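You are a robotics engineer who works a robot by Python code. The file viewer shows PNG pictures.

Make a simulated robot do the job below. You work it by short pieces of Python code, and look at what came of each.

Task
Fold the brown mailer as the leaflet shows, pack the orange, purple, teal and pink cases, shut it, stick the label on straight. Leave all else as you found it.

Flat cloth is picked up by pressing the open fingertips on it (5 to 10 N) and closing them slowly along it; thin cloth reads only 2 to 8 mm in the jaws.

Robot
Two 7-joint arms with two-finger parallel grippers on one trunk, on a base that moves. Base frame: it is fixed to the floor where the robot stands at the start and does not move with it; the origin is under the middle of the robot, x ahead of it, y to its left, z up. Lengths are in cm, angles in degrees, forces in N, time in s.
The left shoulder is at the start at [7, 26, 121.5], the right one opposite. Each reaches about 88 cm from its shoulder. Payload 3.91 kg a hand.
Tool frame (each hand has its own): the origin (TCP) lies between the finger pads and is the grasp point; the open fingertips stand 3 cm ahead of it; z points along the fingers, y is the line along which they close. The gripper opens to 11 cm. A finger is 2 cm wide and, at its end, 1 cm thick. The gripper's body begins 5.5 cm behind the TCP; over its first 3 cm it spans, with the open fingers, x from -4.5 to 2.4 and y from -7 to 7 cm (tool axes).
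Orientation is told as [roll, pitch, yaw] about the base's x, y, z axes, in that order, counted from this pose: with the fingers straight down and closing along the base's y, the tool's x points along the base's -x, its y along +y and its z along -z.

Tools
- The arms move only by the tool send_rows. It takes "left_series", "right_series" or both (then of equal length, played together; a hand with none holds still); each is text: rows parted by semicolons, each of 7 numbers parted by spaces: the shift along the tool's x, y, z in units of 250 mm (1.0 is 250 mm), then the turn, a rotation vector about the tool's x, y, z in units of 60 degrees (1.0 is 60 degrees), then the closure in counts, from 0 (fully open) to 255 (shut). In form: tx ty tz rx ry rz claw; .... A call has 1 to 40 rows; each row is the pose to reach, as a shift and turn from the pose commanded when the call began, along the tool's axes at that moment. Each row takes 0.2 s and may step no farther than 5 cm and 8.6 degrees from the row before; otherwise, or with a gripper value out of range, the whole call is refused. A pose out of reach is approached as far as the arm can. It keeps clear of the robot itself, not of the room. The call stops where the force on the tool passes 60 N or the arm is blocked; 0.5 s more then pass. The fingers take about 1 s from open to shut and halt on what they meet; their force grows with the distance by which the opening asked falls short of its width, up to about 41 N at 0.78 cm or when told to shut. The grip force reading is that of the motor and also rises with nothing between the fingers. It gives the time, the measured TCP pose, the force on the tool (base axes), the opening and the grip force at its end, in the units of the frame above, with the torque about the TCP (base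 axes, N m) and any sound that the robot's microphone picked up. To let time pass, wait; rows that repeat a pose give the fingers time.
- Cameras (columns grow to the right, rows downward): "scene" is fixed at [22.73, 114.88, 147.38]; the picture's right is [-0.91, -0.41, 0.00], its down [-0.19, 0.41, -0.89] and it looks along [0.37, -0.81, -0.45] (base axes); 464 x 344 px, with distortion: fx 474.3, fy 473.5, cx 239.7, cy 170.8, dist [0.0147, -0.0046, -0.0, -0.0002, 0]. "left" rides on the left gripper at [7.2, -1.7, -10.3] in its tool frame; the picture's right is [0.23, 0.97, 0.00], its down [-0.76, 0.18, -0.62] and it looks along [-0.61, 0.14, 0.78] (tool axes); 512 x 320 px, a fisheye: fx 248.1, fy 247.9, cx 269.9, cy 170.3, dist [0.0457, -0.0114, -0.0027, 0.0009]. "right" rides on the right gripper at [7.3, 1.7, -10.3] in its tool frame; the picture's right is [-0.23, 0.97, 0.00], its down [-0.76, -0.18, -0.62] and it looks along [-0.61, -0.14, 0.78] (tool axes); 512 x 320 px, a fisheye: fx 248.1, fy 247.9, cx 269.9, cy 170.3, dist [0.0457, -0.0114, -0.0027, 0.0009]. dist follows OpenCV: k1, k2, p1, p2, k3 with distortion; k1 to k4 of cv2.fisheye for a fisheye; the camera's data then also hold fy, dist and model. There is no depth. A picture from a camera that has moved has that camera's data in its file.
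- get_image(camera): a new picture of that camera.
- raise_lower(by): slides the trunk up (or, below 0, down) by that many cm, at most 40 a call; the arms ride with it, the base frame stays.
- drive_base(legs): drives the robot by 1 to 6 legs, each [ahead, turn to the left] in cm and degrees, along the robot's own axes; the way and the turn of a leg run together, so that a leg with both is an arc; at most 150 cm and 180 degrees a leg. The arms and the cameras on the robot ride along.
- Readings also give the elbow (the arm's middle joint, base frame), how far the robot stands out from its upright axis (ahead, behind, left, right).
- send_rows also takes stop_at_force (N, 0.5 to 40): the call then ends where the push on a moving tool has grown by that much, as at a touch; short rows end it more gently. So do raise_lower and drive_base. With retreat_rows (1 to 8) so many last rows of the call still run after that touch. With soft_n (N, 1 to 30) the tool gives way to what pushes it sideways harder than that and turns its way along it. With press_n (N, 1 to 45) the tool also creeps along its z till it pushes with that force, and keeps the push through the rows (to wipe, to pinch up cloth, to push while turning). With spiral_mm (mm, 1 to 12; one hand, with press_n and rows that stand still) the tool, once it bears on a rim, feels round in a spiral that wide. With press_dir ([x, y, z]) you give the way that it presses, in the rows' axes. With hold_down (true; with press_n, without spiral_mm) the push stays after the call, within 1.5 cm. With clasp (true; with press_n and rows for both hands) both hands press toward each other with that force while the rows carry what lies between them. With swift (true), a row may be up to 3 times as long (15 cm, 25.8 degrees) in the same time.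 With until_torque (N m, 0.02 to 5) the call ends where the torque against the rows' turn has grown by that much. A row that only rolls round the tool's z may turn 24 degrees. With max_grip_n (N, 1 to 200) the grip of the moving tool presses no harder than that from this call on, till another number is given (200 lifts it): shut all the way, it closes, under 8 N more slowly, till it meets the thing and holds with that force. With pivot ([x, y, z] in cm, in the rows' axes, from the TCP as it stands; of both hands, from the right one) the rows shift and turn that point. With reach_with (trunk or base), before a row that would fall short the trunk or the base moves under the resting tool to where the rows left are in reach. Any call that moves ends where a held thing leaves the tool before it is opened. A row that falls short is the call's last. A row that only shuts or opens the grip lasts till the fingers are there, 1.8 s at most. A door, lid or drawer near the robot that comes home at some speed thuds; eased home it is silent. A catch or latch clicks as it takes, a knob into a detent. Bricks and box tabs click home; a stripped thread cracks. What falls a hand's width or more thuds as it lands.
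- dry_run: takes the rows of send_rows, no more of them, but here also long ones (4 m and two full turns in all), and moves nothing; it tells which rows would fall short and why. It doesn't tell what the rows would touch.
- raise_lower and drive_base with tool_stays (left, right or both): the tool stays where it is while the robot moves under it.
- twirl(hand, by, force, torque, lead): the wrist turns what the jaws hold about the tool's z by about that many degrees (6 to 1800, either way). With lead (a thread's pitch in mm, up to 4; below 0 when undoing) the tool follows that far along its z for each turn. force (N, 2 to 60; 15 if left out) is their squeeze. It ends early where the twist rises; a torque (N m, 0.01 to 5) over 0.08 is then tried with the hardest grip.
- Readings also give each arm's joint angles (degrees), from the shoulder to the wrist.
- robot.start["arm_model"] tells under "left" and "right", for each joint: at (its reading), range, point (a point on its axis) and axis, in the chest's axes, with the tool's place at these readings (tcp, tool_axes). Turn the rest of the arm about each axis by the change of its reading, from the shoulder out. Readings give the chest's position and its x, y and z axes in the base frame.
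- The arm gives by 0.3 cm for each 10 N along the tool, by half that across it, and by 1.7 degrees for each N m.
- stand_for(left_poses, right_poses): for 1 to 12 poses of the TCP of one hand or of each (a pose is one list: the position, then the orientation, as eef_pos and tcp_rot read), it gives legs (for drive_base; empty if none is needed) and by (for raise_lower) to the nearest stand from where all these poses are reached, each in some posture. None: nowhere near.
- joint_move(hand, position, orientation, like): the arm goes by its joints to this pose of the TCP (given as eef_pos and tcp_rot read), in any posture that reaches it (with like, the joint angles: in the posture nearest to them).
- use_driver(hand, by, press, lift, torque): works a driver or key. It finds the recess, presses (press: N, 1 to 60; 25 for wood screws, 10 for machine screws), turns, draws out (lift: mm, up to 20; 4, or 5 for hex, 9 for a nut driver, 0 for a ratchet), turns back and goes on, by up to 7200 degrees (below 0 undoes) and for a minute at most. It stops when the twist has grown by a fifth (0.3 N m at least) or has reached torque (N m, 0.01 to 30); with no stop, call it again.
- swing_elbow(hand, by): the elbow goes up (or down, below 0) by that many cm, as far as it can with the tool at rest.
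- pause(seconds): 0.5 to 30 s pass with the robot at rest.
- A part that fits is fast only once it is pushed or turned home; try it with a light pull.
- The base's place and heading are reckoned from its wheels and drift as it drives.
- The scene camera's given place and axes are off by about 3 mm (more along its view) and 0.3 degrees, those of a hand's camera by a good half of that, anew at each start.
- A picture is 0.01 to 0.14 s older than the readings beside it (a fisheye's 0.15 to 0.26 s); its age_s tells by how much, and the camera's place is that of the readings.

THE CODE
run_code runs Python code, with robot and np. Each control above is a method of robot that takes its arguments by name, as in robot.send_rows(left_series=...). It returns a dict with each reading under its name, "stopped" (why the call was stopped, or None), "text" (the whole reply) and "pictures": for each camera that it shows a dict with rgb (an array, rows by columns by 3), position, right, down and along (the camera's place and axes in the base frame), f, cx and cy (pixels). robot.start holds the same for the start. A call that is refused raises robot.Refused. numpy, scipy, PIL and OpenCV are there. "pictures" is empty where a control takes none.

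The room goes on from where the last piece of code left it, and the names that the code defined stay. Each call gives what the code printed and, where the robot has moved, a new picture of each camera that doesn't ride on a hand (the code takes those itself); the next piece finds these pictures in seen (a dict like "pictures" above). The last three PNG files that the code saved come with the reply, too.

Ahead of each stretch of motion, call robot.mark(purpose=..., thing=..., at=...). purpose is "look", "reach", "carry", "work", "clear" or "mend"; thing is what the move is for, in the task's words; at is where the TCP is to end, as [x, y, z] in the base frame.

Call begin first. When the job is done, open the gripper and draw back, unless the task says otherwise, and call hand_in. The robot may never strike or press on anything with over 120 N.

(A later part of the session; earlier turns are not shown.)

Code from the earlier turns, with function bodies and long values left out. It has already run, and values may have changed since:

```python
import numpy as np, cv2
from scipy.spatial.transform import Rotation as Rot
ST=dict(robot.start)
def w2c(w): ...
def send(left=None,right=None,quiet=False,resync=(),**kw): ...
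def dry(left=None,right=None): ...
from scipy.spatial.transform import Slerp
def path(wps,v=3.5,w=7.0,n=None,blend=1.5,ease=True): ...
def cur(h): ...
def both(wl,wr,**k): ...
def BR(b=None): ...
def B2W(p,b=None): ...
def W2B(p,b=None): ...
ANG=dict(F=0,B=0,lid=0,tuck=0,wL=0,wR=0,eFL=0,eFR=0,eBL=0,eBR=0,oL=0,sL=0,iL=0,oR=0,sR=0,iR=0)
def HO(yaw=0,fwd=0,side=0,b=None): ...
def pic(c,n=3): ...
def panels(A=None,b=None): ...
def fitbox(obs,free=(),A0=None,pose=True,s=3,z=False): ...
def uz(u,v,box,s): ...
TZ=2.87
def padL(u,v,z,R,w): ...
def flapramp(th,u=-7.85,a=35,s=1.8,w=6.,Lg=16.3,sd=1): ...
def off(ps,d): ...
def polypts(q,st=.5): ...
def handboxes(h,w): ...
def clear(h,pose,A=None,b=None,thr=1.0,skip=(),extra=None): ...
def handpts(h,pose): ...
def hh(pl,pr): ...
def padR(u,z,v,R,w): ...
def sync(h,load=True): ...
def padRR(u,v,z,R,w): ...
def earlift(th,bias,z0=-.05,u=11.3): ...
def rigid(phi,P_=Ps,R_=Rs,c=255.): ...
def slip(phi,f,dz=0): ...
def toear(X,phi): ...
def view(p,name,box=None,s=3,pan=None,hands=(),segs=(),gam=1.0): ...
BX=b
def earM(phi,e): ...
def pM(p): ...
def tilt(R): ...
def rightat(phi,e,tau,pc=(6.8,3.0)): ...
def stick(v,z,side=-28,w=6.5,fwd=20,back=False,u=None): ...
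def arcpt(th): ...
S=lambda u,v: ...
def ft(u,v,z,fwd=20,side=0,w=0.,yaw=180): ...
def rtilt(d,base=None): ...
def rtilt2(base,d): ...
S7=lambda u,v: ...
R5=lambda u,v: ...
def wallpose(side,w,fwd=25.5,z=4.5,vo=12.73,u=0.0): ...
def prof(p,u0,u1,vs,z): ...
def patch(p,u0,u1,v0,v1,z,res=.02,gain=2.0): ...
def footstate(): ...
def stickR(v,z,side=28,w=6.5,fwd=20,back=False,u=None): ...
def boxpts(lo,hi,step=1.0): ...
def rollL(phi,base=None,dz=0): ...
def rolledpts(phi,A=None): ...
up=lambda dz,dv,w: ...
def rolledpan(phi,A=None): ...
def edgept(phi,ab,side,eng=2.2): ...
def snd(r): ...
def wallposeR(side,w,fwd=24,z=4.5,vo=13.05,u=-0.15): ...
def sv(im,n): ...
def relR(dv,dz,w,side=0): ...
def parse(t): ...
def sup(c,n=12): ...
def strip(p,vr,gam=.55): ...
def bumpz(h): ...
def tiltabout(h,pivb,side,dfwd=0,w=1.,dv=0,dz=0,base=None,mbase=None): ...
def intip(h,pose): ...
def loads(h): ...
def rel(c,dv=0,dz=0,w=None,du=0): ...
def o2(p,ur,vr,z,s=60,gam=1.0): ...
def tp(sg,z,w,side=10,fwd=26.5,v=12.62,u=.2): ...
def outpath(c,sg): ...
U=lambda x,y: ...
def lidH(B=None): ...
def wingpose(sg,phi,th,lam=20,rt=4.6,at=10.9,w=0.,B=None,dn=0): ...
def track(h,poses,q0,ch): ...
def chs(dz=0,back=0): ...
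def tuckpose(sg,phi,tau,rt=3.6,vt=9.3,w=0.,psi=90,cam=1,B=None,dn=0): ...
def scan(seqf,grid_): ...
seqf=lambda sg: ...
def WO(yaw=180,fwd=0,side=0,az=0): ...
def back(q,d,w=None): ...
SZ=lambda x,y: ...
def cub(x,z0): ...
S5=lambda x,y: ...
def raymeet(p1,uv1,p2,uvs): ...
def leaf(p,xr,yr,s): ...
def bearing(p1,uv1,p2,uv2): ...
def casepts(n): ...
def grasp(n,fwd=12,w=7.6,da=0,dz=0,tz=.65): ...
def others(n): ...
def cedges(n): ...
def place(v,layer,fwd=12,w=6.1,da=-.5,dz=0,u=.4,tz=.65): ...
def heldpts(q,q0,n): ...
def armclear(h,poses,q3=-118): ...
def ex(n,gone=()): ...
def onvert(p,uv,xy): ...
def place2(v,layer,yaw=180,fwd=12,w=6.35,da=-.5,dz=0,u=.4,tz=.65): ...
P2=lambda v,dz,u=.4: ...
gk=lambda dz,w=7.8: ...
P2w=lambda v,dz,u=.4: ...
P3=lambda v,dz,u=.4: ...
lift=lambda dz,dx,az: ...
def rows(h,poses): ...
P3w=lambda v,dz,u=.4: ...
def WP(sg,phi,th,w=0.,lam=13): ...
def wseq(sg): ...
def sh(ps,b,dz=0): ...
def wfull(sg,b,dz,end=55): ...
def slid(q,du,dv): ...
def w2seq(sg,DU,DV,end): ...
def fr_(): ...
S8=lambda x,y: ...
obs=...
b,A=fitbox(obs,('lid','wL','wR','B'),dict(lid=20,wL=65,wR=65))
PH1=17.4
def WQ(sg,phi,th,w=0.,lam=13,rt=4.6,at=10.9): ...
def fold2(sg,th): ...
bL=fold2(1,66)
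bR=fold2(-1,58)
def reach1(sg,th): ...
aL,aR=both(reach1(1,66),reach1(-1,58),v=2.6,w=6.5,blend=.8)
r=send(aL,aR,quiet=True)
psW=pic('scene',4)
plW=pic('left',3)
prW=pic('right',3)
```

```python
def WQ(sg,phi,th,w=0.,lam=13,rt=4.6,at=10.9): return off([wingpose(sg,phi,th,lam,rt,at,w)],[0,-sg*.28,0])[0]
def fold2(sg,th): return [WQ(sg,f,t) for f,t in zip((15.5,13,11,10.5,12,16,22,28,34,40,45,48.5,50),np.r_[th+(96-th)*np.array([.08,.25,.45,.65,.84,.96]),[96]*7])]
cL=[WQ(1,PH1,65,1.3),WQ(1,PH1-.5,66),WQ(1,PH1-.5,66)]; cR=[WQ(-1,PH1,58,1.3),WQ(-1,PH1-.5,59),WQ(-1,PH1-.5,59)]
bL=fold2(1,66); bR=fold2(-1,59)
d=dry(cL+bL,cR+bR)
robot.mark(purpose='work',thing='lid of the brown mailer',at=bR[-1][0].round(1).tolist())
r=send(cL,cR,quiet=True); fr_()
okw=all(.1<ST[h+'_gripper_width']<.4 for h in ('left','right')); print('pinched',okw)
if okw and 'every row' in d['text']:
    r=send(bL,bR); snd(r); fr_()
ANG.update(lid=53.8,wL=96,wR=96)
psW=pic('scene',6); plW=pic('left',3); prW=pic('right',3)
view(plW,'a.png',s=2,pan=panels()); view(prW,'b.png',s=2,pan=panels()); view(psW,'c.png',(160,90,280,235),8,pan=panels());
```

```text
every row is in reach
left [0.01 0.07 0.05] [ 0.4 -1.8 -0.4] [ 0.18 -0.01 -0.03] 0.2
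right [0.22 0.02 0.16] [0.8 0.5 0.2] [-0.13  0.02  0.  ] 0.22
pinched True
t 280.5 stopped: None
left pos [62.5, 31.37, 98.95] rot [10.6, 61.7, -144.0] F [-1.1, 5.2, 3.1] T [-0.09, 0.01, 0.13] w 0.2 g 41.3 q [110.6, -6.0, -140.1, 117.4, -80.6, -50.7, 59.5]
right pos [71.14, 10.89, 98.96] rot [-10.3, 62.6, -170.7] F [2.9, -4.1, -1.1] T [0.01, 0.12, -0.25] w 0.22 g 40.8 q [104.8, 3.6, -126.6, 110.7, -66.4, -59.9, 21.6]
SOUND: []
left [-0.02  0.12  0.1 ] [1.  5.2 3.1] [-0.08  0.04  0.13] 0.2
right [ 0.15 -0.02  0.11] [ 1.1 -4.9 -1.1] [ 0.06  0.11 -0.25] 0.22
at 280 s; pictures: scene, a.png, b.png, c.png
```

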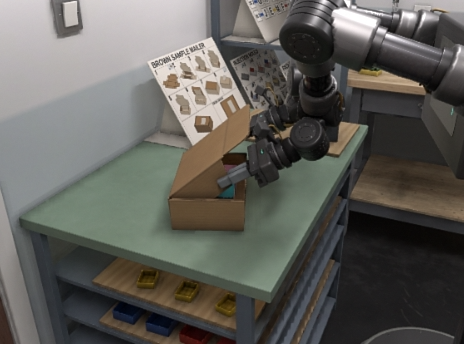

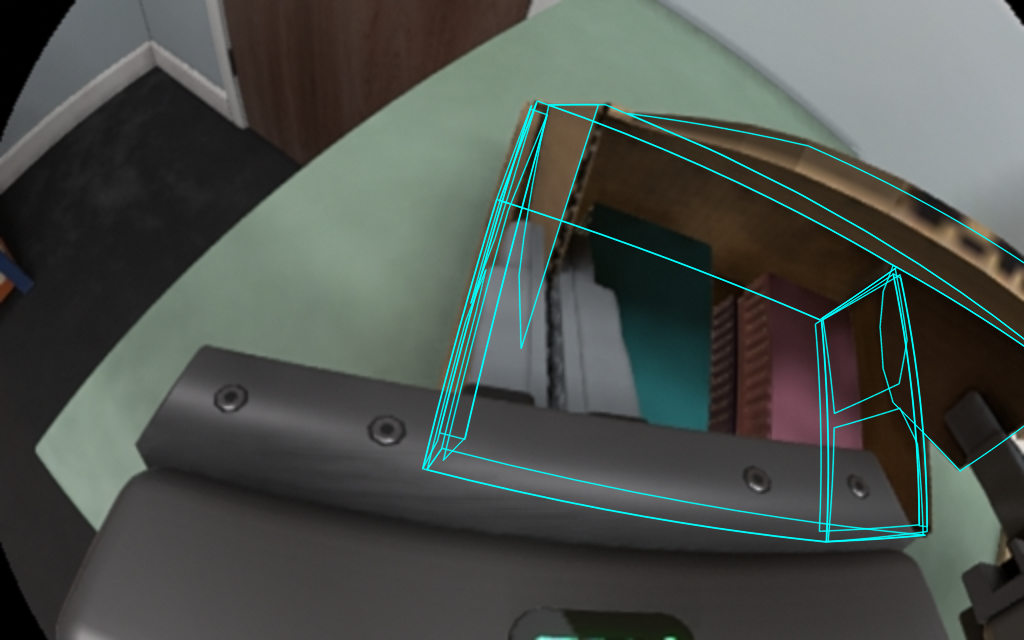

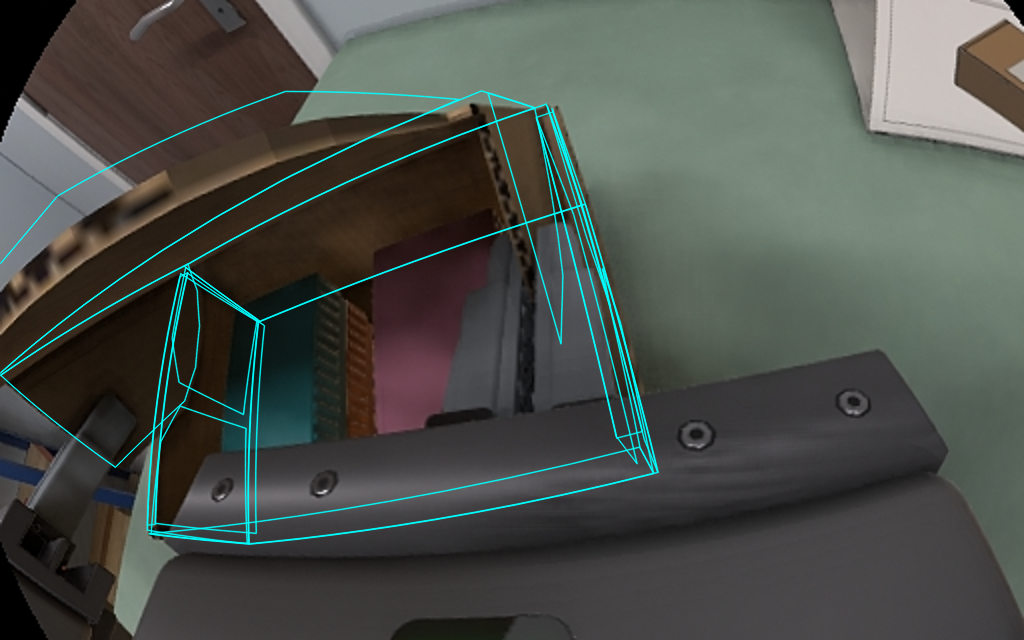

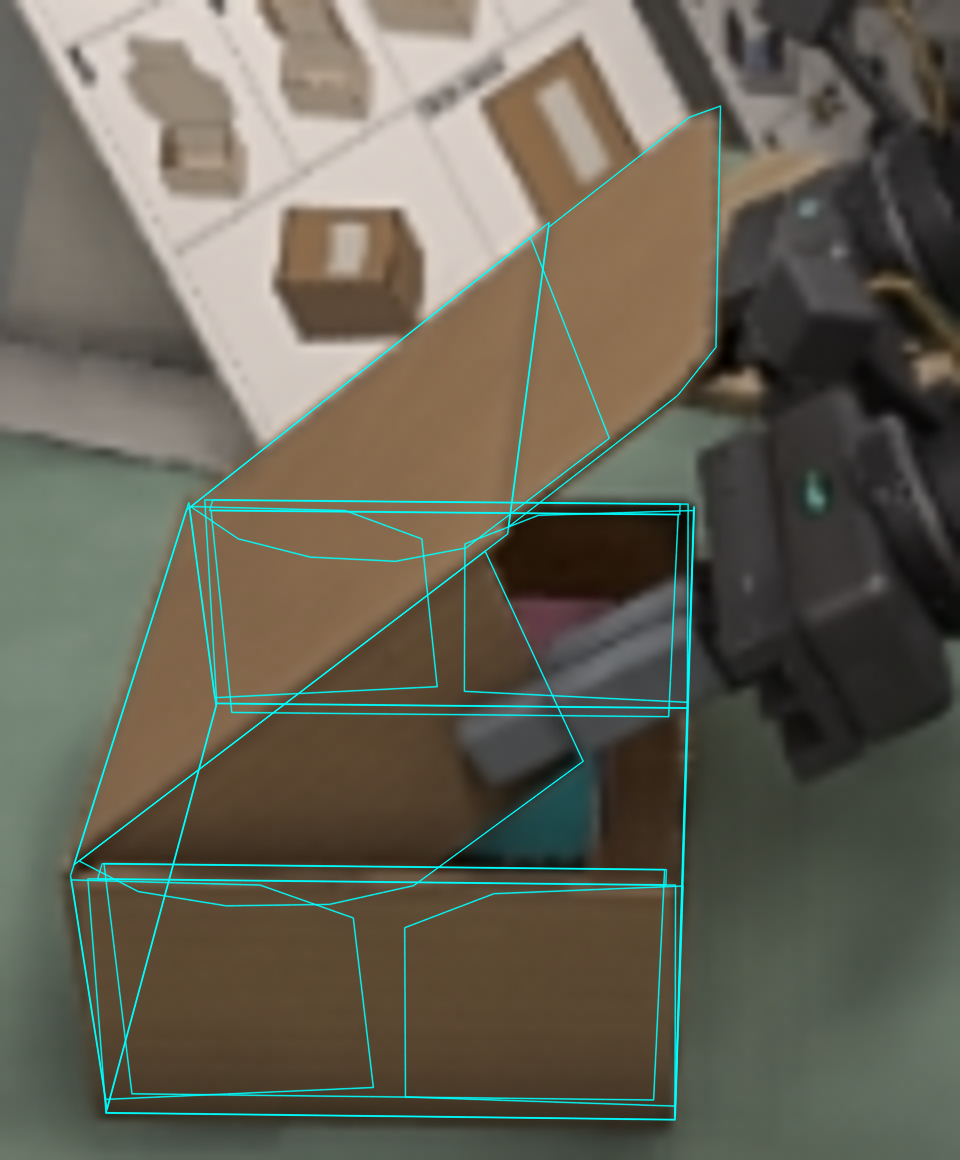

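```python
c=cur('left'); PH=50.3
pre=tuckpose(1,PH,0,3.9,13.0,3.6)
def mix(q0,q1,f,pos,w): return (B2W(pos),Slerp([0,1],Rot.from_matrix([q0[1],q1[1]]))(f).as_matrix(),w2c(w))
q1=back(c,2.9,1.9); print(W2B(q1[0]),W2B(pre[0]),np.degrees(Rot.from_matrix(c[1].T@pre[1]).magnitude()))
wl=[(c[0],c[1],w2c(1.9)),q1,mix(c,pre,.13,[-8.2,15.5,14.3],2.2),mix(c,pre,.55,[-7.6,18,17.3],3.6),pre]
PL=[wl[0]]+path(wl,v=2.2,w=7.6,blend=.7)
for q in PL: print(W2B(q[0]).round(1),clear('left',q,dict(wL=92),thr=1.2))
print(hh(PL[:6],[cur('right')]*6)); dry(PL)
full=PL+[tuckpose(1,PH,0,3.9,9.6,3.6)]+[tuckpose(1,f,t,3.9,9.6) for f,t in ((PH,20),(PH,45),(53,70),(58,92),(62,101),(68.5,101))]
dry(full)
```

```text
[-7.74 10.97 13.73] [-6.7  15.87 20.38] 124.71051919163452
[-5.2 11.  12.4] ['tip-/wL:0.1', 'fin-/wL:0.2']
[-6.2 11.  12.9] ['tip-/wL:0.1', 'fin-/wL:1.1']
[-7.7 11.4 13.7] ['tip+/wL:1.1', 'tip-/wL:0.6']
[-8.  13.3 14. ] ['tip+/wL:0.2']
[-8.2 15.2 14.3] []
[-8.1 15.8 14.7] []
[-8.  16.2 15.1] []
[-8.  16.5 15.5] []
[-7.9 16.9 15.9] []
[-7.8 17.2 16.3] []
[-7.7 17.5 16.7] []
[-7.6 17.9 17.2] []
[-7.5 17.8 17.6] []
[-7.4 17.5 18. ] []
[-7.3 17.3 18.4] []
[-7.2 17.  18.8] []
[-7.1 16.7 19.1] []
[-6.9 16.4 19.5] []
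[-6.8 16.2 19.9] []
[-6.7 16.  20.2] []
[-6.7 15.9 20.4] []
[9.6, 9.6, 10.1, 12.4, 14.7, 15.9]
every row is in reach
every row is in reach
at 280 s; pictures: scene
```

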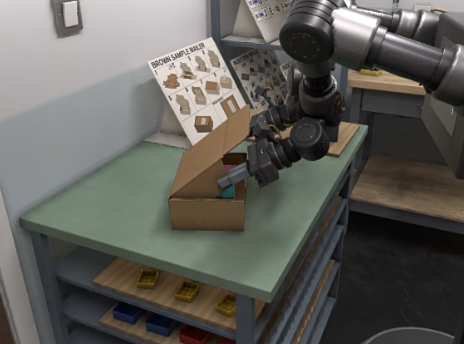

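```python
q1=back(c,3.7,1.9)
wl=[(c[0],c[1],w2c(1.9)),q1,mix(c,pre,.16,[-8.7,15.3,14.8],2.2),mix(c,pre,.55,[-7.8,17.8,17.4],3.6),pre]
PL=[(c[0]+BR()@[0,.15,0],c[1],w2c(1.9))]+path(wl,v=2.2,w=7.8,blend=.6)
print([clear('left',q,dict(wL=92),thr=.8) for q in PL[:7]]); d=dry(PL)
if 'every row' in d['text']:
    robot.mark(purpose='reach',thing='tuck flap of the brown mailer',at=PL[-1][0].round(1).tolist())
    r=send(PL); snd(r); fr_()
psW=pic('scene',6); plW=pic('left',4); prW=pic('right',3); ANG['wL']=92
view(plW,'a.png',s=3,pan=panels()); view(prW,'b.png',s=2,pan=panels()); view(psW,'c.png',(150,70,300,235),6,pan=panels());
```

```text
[['tip-/wL:0.3', 'fin-/wL:0.4'], ['tip-/wL:0.1'], ['tip-/wL:0.4'], [], [], [], []]
every row is in reach
t 285.1 stopped: None
left pos [59.37, 35.19, 106.86] rot [89.9, -40.3, -157.3] F [0.0, 0.5, 0.1] T [-0.03, 0.01, -0.03] w 3.6 g 0.0 q [77.9, 55.1, -99.4, 95.4, 10.3, 43.3, 28.3]
SOUND: []
left [0.09 0.02 0.04] [0.2 0.5 0.1] [-0.02  0.02 -0.03] 3.6
right [-0.22  0.06  0.16] [-0.2 -0.2  0.7] [-0.08  0.18  0.  ] 0.22
at 285 s; pictures: scene, a.png, b.png, c.png
```

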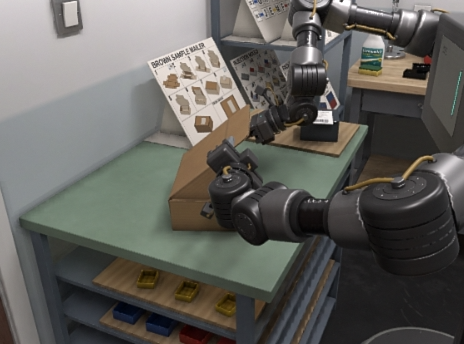

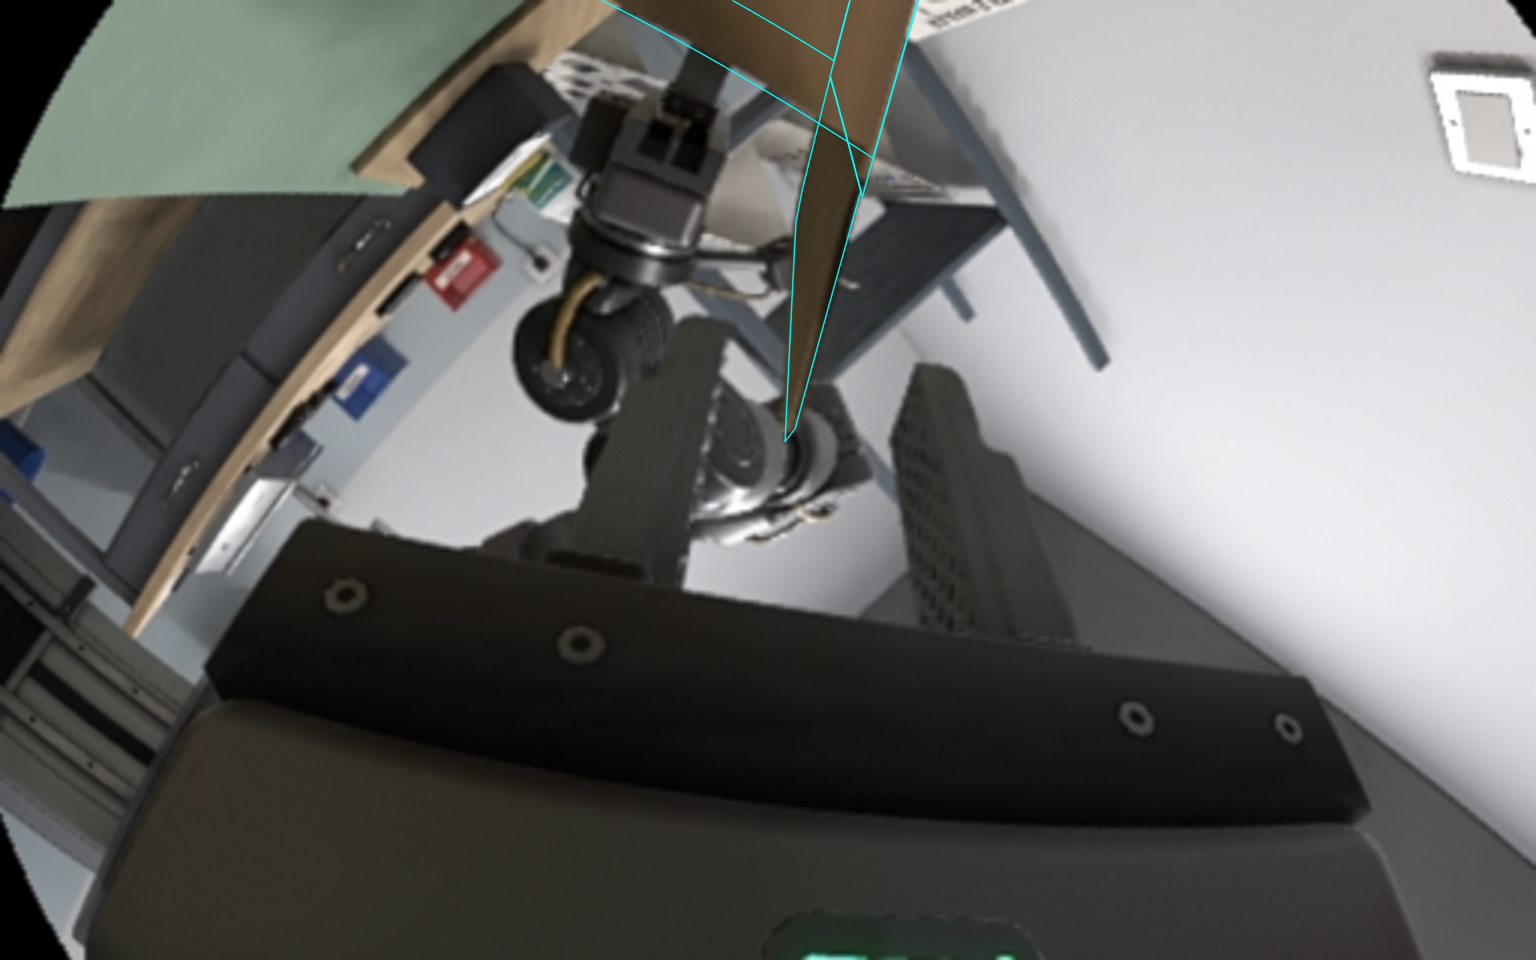

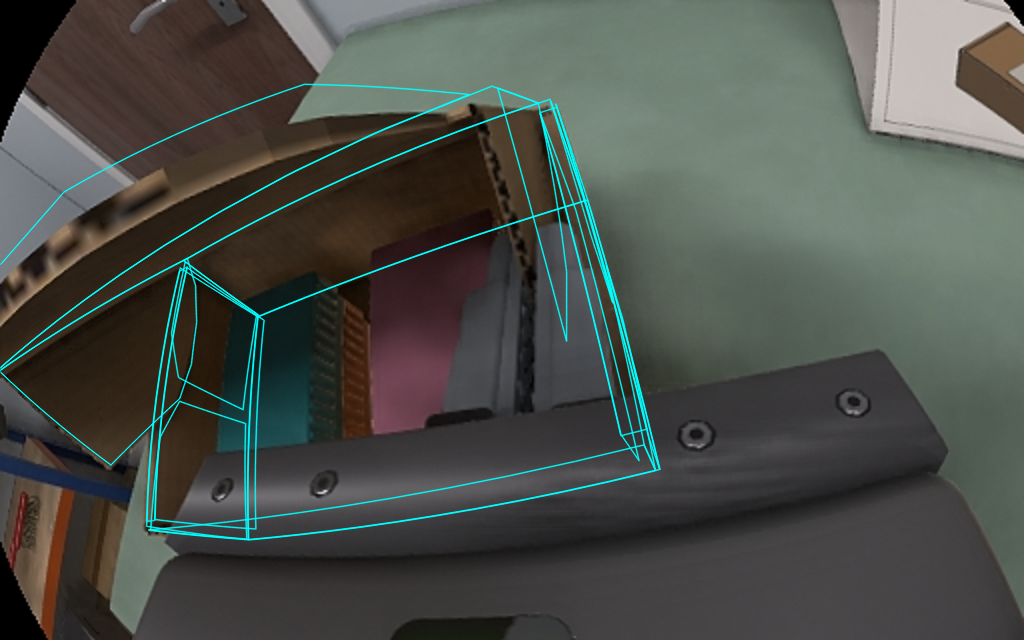

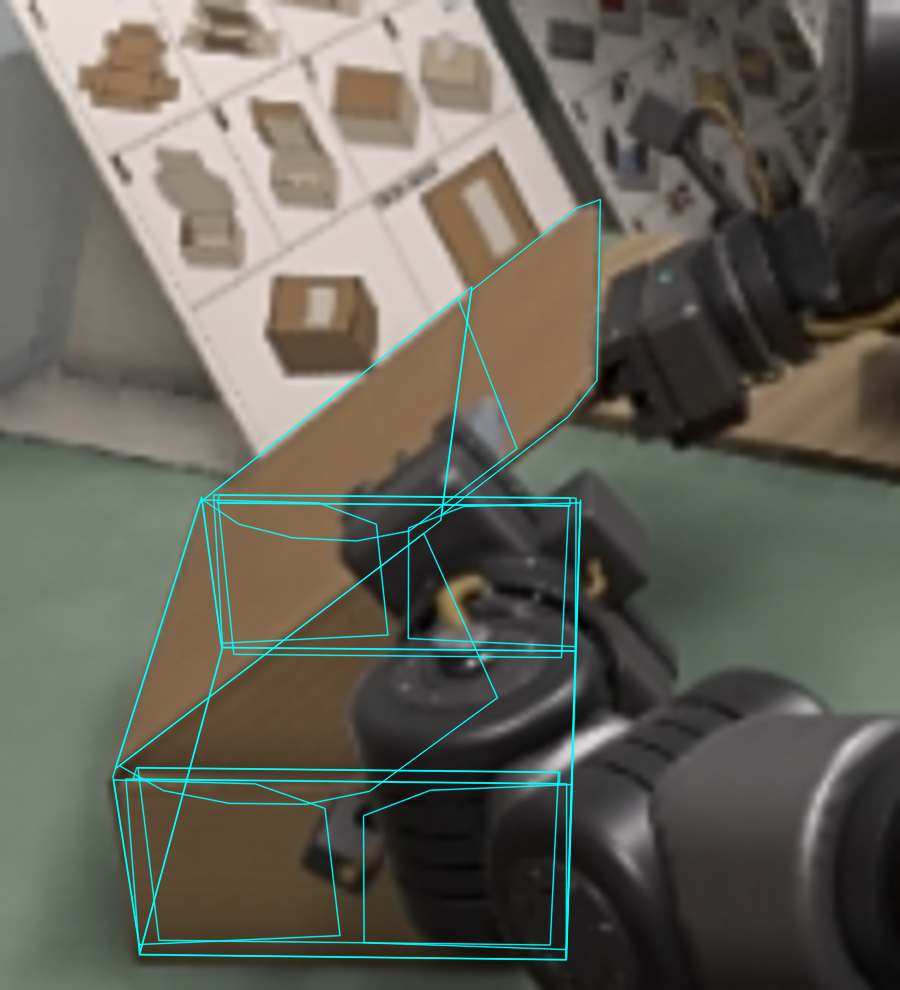

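```python
TK=lambda f,t,w=0.,vt=9.6,dn=0: tuckpose(1,f,t,3.9,vt,w,dn=dn)
cl=cur('left')
PL=[(TK(PH,0,3.6,11.8)[0],cl[1],cl[2]),TK(PH,0,2.4,10.2),TK(PH,0,1.2),TK(PH,0),TK(PH,0)]
r=send(PL,quiet=True); fr_()
okw=.1<ST['left_gripper_width']<.4; print('pinched',okw)
def presser(phi,a=12.5,v=-1.5,gap=0.,fwd=12,w=0.):
    f=np.radians(phi); R=HO(180,fwd,0); p=lidH()+a*np.array([-np.sin(f),0,np.cos(f)])+[0,v,0]
    # lowest point of the shut fingertips rests on the lid's outer face
    n=np.array([np.cos(f),0,np.sin(f)]); Rb=BR().T@R; reach=max(-(Rb@np.array([sx,0,0.]))@n for sx in (-1,1))
    return (B2W(p+n*(.15+reach+gap))-R[:,2]*TZ,R,w2c(w))
cr=cur('right'); pp=presser(60,gap=1.8)
wr=[(cr[0],cr[1],w2c(1.9)),back(cr,3.7,1.9),mix(cr,pp,.15,[-8.5,-19.5,15.3],1.9),mix(cr,pp,.6,[-7,-19.5,23.5],1),mix(cr,pp,1,[-3.5,-8,23],0),pp]
PR=[wr[0]]+path(wr,v=2.8,w=7,blend=.8)
fold=[(PH,2),(PH,8),(PH,15.5),(PH,23),(PH+.2,30.5),(PH+.5,38),(51.2,45.5),(52,52.8),(52.8,60),(53.7,67.2),(54.6,74.4),(55.6,81.4),(56.6,88.3),(57.8,94.5),(59,99),(59.8,101)]
k=6; PL=[cur('left')]*k+[TK(*ft_) for ft_ in fold]; fs=[(PH,0)]*k+fold
PR=PR+[PR[-1]]*(len(PL)-len(PR)); print(len(PL),len(PR))
for ql,qr,(f,t) in zip(PL,PR,fs):
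    A=dict(lid=f+3.8,tuck=t,wR=92); print(f,t,W2B(qr[0]).round(1),clear('right',qr,A,thr=1.3),clear('left',ql,A,thr=1.0,skip=('tuck',)))
dry(PL,PR)
```

```text
left [ 0.1  -0.17  0.14] [0.4 0.  0.8] [ 0.   -0.07 -0.05] 0.15
right [-0.21  0.05  0.15] [-1.   0.6  0.4] [-0.13  0.14 -0.01] 0.22
pinched True
22 22
50.3 0 [ -5.2 -11.   12.4] ['tip+/wR:0.1', 'fin+/wR:0.2'] []
50.3 0 [ -6.5 -11.   13.1] ['tip+/wR:0.1'] []
50.3 0 [ -8.3 -11.5  14.1] ['tip+/wR:1.1', 'tip-/wR:1.2'] []
50.3 0 [ -8.5 -14.   14.5] ['tip-/wR:0.8'] []
50.3 0 [ -8.5 -16.6  14.9] [] []
50.3 0 [ -8.5 -19.   15.4] [] []
50.3 2 [ -8.1 -19.5  17.4] [] []
50.3 8 [ -7.7 -19.5  19.8] [] []
50.3 15.5 [ -7.2 -19.5  22.1] [] []
50.3 23 [ -6.7 -18.4  23.4] [] []
50.5 30.5 [ -5.9 -15.9  23.3] [] []
50.8 38 [ -5.1 -13.3  23.2] [] []
51.2 45.5 [ -4.4 -10.8  23.1] [] []
52 52.8 [-3.6 -8.3 22.9] [] []
52.8 60 [-2.9 -6.1 21.8] [] []
53.7 67.2 [-2.2 -3.9 20.4] ['tip+/lid:1.0', 'tip-/lid:1.0'] []
54.6 74.4 [-1.7 -2.3 19.4] ['tip+/lid:0.7', 'tip-/lid:0.7'] ['fin-/wL:1.0']
55.6 81.4 [-1.4 -1.5 18.9] ['tip+/lid:0.7', 'tip-/lid:0.7'] ['tip-/wL:1.0', 'fin-/wL:0.7']
56.6 88.3 [-1.4 -1.5 18.9] ['tip+/lid:0.9', 'tip-/lid:0.9'] ['tip-/wL:0.6', 'fin-/wL:0.5']
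57.8 94.5 [-1.4 -1.5 18.9] ['tip+/lid:1.2', 'tip-/lid:1.2'] ['tip-/wL:0.3', 'fin-/wL:0.5']
59 99 [-1.4 -1.5 18.9] [] ['tip-/wL:0.1', 'fin-/wL:0.5']
59.8 101 [-1.4 -1.5 18.9] [] ['tip-/wL:-0.0', 'fin-/wL:0.5']
every row is in reach
at 287 s; pictures: scene
```

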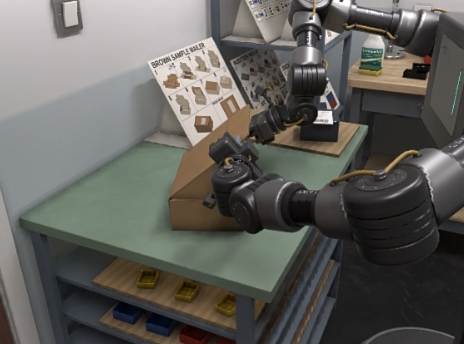

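```python
PL[-1]=TK(59.8,100.5); PL[-2]=TK(59,98.7)
robot.mark(purpose='work',thing='tuck flap of the brown mailer',at=PL[-1][0].round(1).tolist())
r=send(PL,PR); snd(r); fr_()
ANG.update(lid=63.6,tuck=100.5,wR=92)
psW=pic('scene',6); plW=pic('left',4); prW=pic('right',3)
view(plW,'a.png',s=3,pan=panels()); view(prW,'b.png',s=2,pan=panels()); view(psW,'c.png',(150,90,300,245),6,pan=panels());
```

```text
t 291.7 stopped: None
left pos [60.83, 32.12, 98.48] rot [90.5, 69.5, -157.2] F [0.4, -0.3, -0.3] T [-0.17, 0.15, -0.02] w 0.15 g 40.8 q [78.2, 44.4, -120.2, 86.1, 33.9, 41.5, -77.3]
right pos [70.65, 21.12, 105.41] rot [0.1, 12.0, -157.6] F [0.3, -0.3, -0.2] T [-0.01, 0.0, 0.01] w 0.0 g 31.1 q [113.3, -11.7, -121.0, 58.9, -64.8, 26.7, -22.5]
SOUND: []
left [0.11 0.02 0.01] [ 0.3 -0.4 -0.3] [-0.1   0.2  -0.02] 0.15
right [-0.13  0.08  0.04] [ 0.2 -0.4 -0.2] [-0.01  0.    0.01] 0.0
at 292 s; pictures: scene, a.png, b.png, c.png
```

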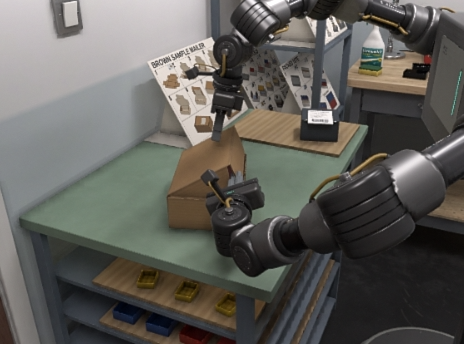

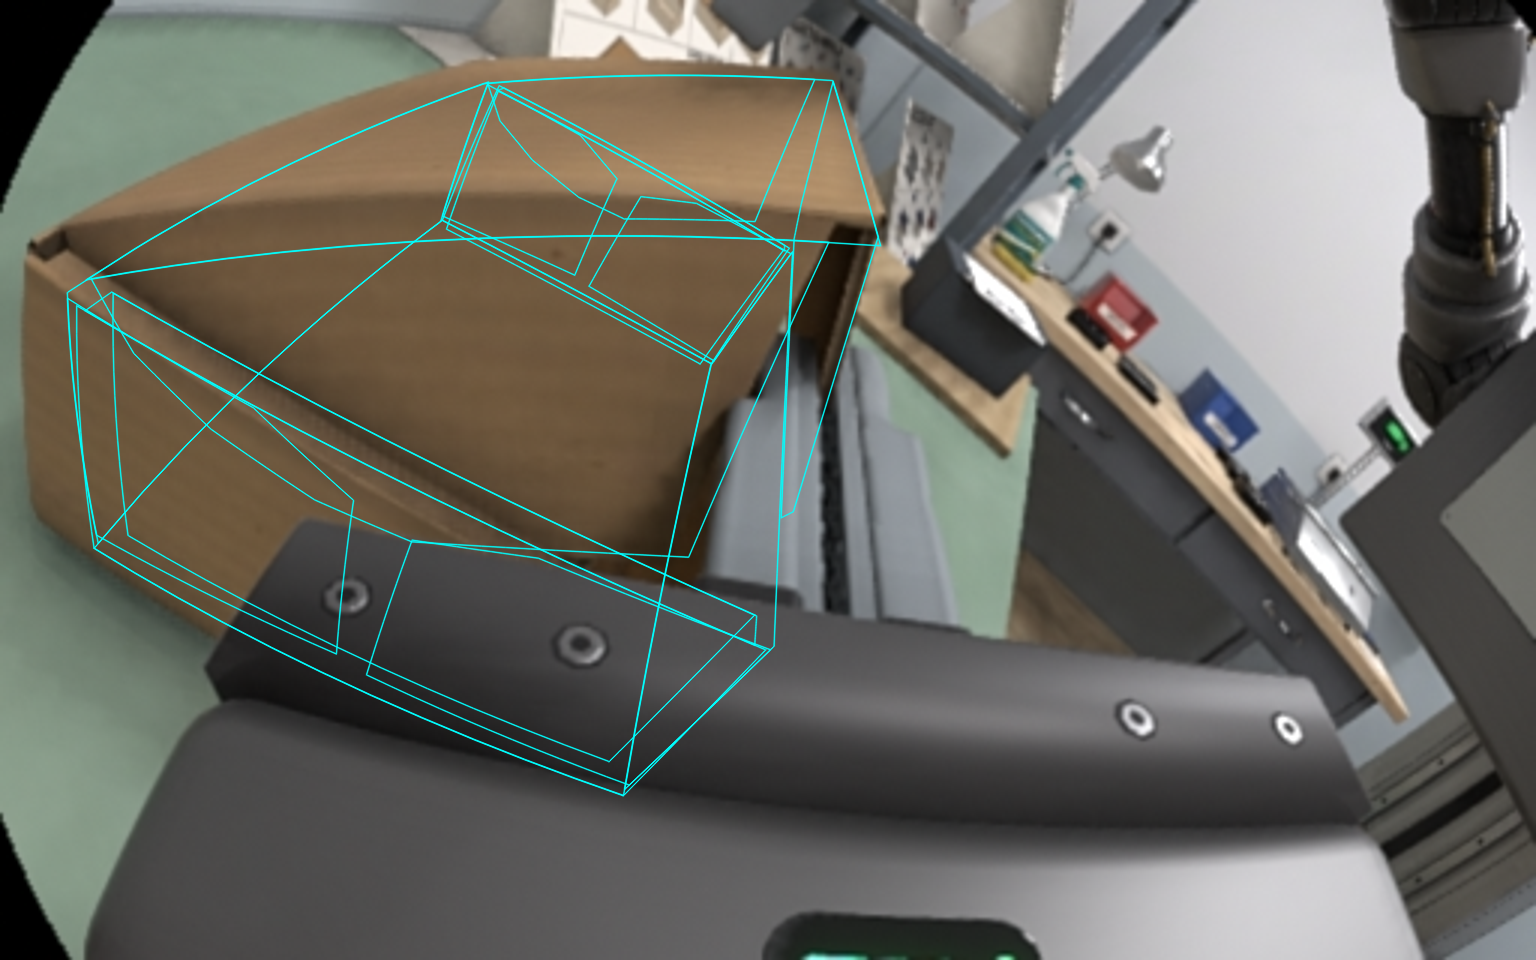

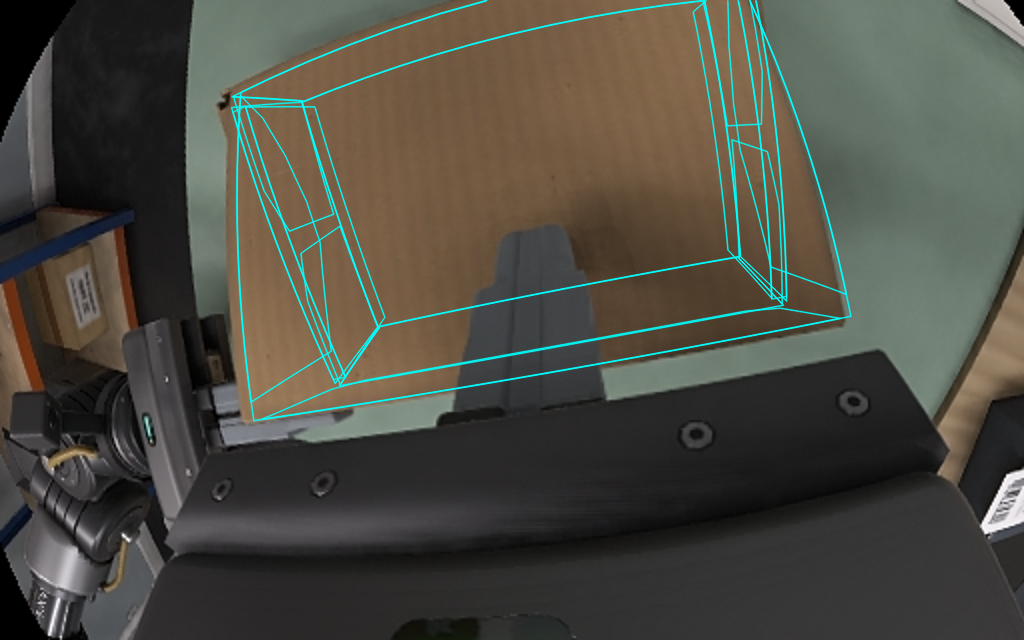

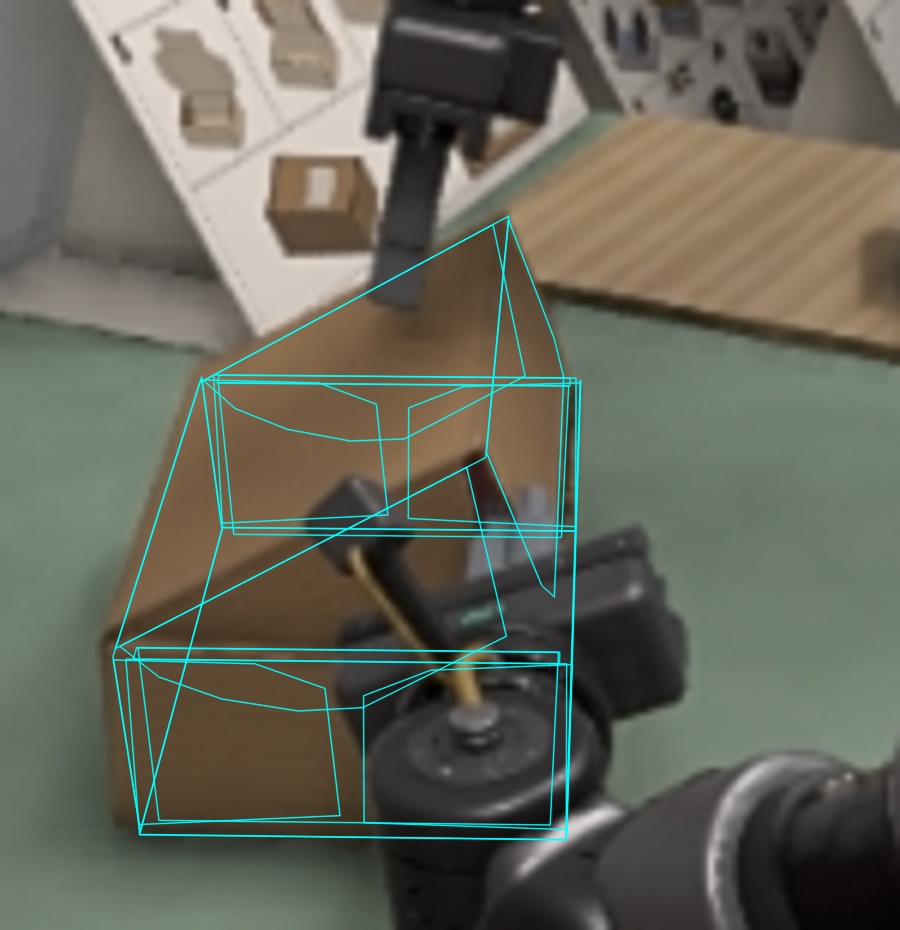

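```python
PR=path([cur('right'),presser(59.8,8.5,gap=1.6),presser(59.8,8,gap=.7)],v=1.8,blend=.4)+[presser(59.8,8,gap=g_) for g_ in (.35,.1,0)]
print([clear('right',q,thr=.8) for q in PR]); 
robot.mark(purpose='work',thing='lid of the brown mailer',at=PR[-1][0].round(1).tolist())
r=send(None,PR); snd(r); fr_()
psW=pic('scene',6); plW=pic('left',4); prW=pic('right',3)
view(plW,'a.png',s=3,pan=panels()); view(prW,'b.png',s=2,pan=panels()); view(psW,'c.png',(150,90,300,245),6,pan=panels());
```

```text
[[], [], [], [], ['tip+/lid:0.6', 'tip-/lid:0.6'], ['tip+/lid:0.2', 'tip-/lid:0.2'], ['tip+/lid:-0.0', 'tip-/lid:-0.0'], ['tip+/lid:-0.1', 'tip-/lid:-0.1']]
t 293.5 stopped: None
right pos [73.71, 22.11, 101.74] rot [0.1, 12.1, -157.6] F [1.2, 0.5, 3.2] T [0.04, -0.06, 0.0] w 0.0 g 31.5 q [107.4, -16.7, -127.9, 45.4, -61.8, 31.1, -27.8]
SOUND: []
left [0.15 0.02 0.04] [-0.4  0.9 -0.1] [-0.02  0.3   0.03] 0.15
right [ 0.06 -0.18  0.16] [1.3 0.  3.2] [ 0.01 -0.07  0.  ] 0.0
at 294 s; pictures: scene, a.png, b.png, c.png
```

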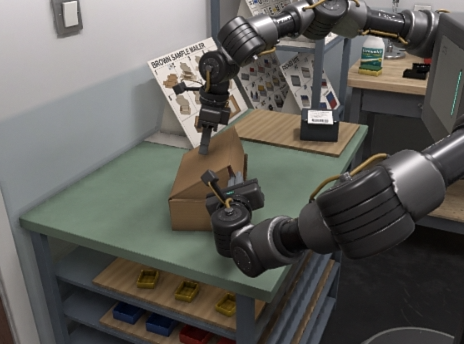

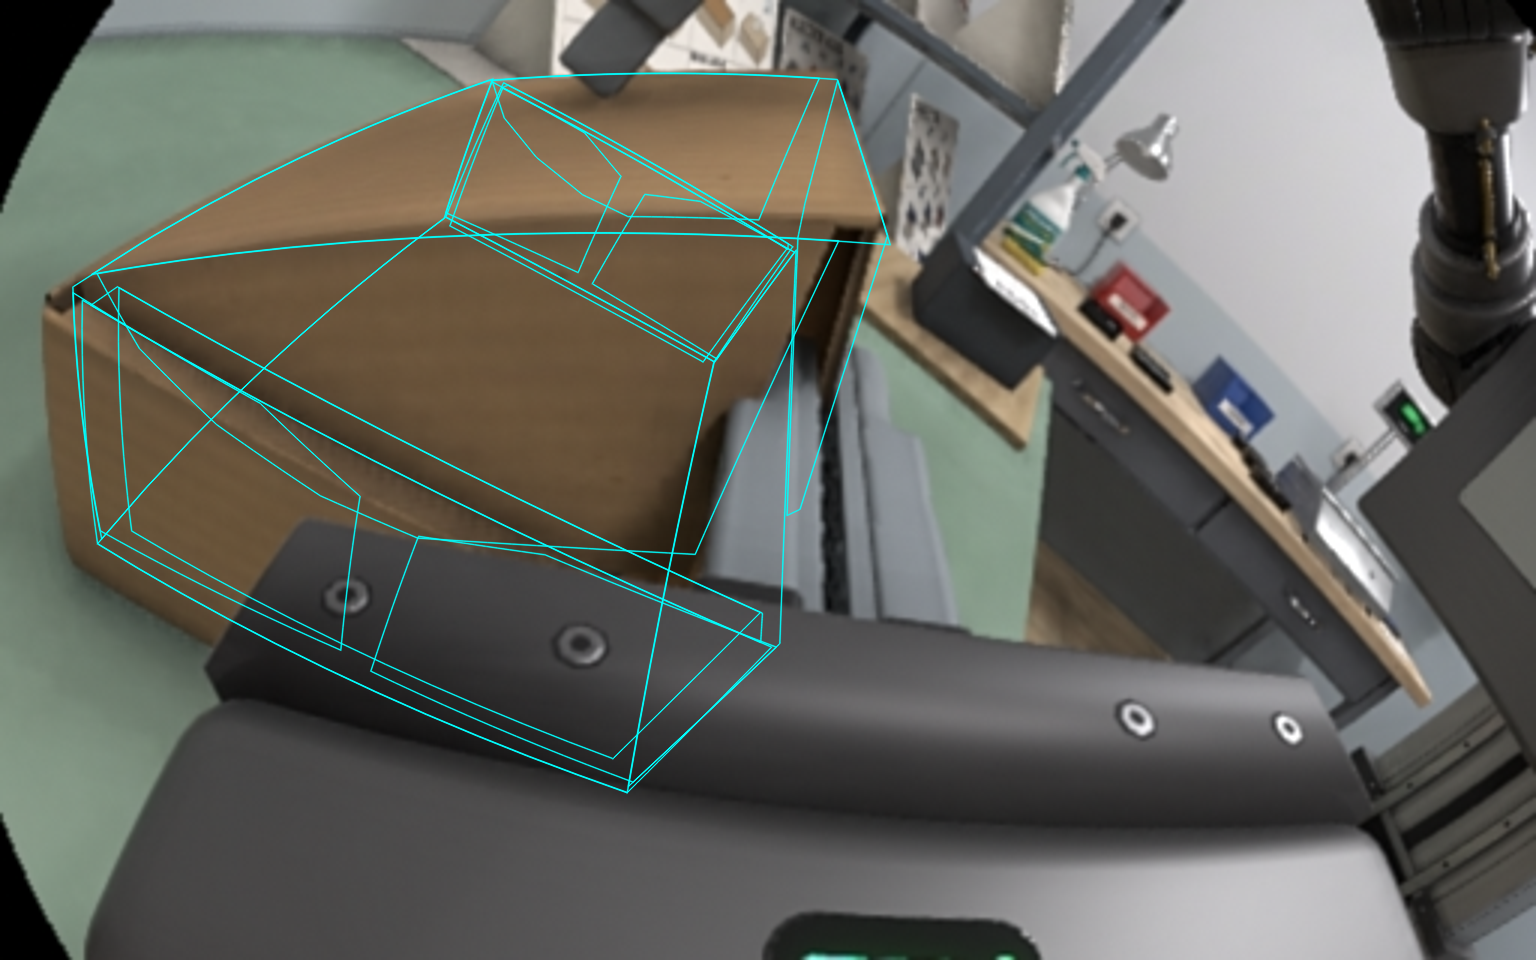

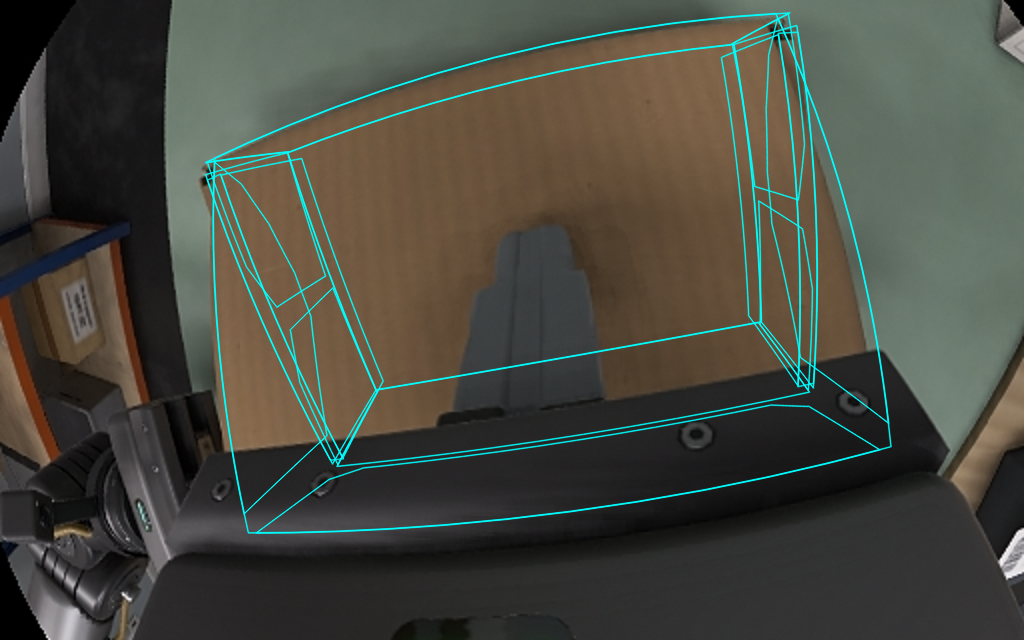

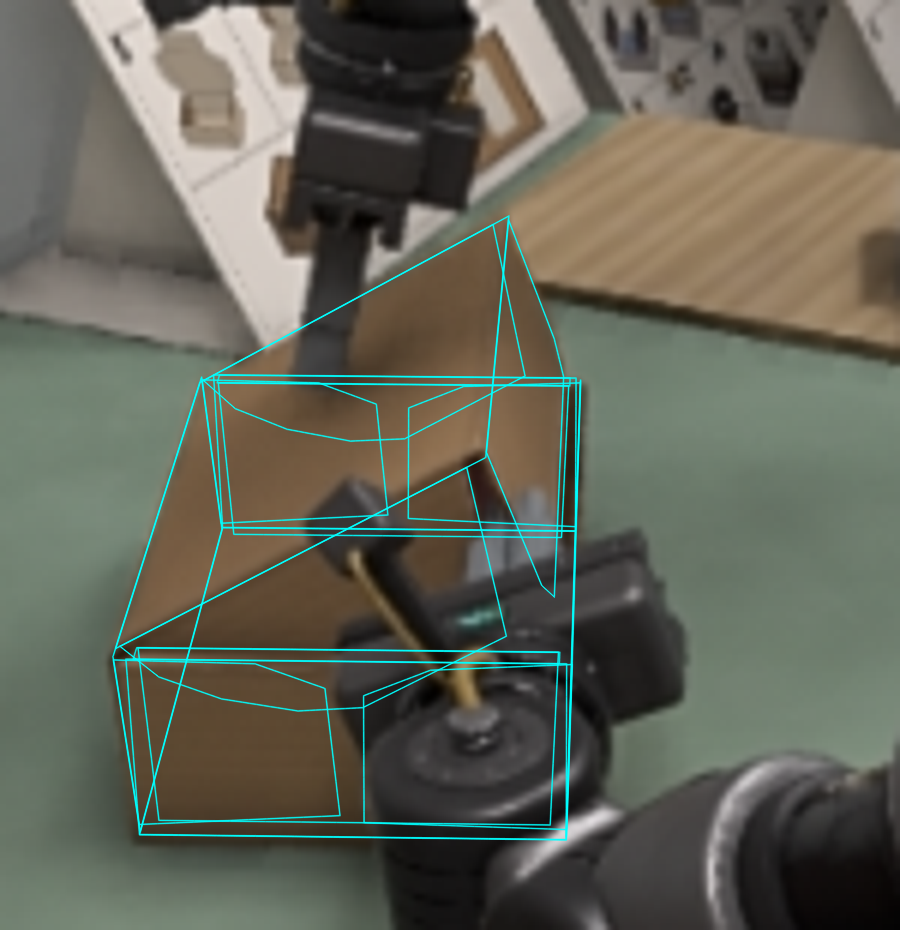

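```python
view(psW,'a.png',(225,125,260,190),14,gam=.7)
phs=(61,62.5,64,65.5,67,68.3,69)
PL=[TK(f,100.5) for f in phs]; PR=[presser(f,8,gap=0) for f in phs]
print(clear('left',PL[-1],dict(lid=72.8),thr=1.0,skip=('tuck',))); dry(PL,PR)
r=send(PL,PR,stop_at_force=7); snd(r); fr_()
ANG.update(lid=72.8)
psW=pic('scene',8); plW=pic('left',4)
view(plW,'b.png',s=3,pan=panels()); view(psW,'c.png',(165,120,275,235),9,gam=.7);
```

```text
['tip+/F:0.8', 'fin+/F:0.7', 'tip+/eFL:0.9', 'tip-/eFL:0.7', 'fin+/eFL:0.7', 'fin-/eFL:0.5', 'tip-/wL:0.0', 'fin-/wL:0.5', 'tip+/oL:0.7', 'tip-/oL:0.5', 'fin+/oL:0.5', 'fin-/oL:0.2', 'tip+/sL:0.7', 'tip-/sL:0.5', 'fin+/sL:0.5', 'fin-/sL:0.2', 'tip+/iL:0.7', 'tip-/iL:0.5', 'fin+/iL:0.7', 'fin-/iL:0.5']
every row is in reach
t 295.5 stopped: None
left pos [60.3, 31.9, 96.04] rot [90.7, 78.5, -156.9] F [-0.1, -1.1, 0.3] T [-0.28, 0.13, -0.02] w 0.15 g 41.2 q [75.8, 43.2, -121.9, 84.2, 36.7, 41.6, -87.0]
right pos [73.02, 21.91, 100.61] rot [0.0, 12.1, -157.6] F [0.5, 1.1, 2.5] T [0.06, -0.02, 0.0] w 0.0 g 31.4 q [106.8, -15.2, -126.0, 49.3, -61.5, 27.5, -26.1]
SOUND: []
left [0.05 0.02 0.06] [-0.5 -1.   0.3] [-0.21  0.23 -0.02] 0.15
right [ 0.06 -0.1   0.24] [0.9 0.8 2.5] [ 0.05 -0.04  0.  ] 0.0
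at 296 s; pictures: scene, a.png, b.png, c.png
```

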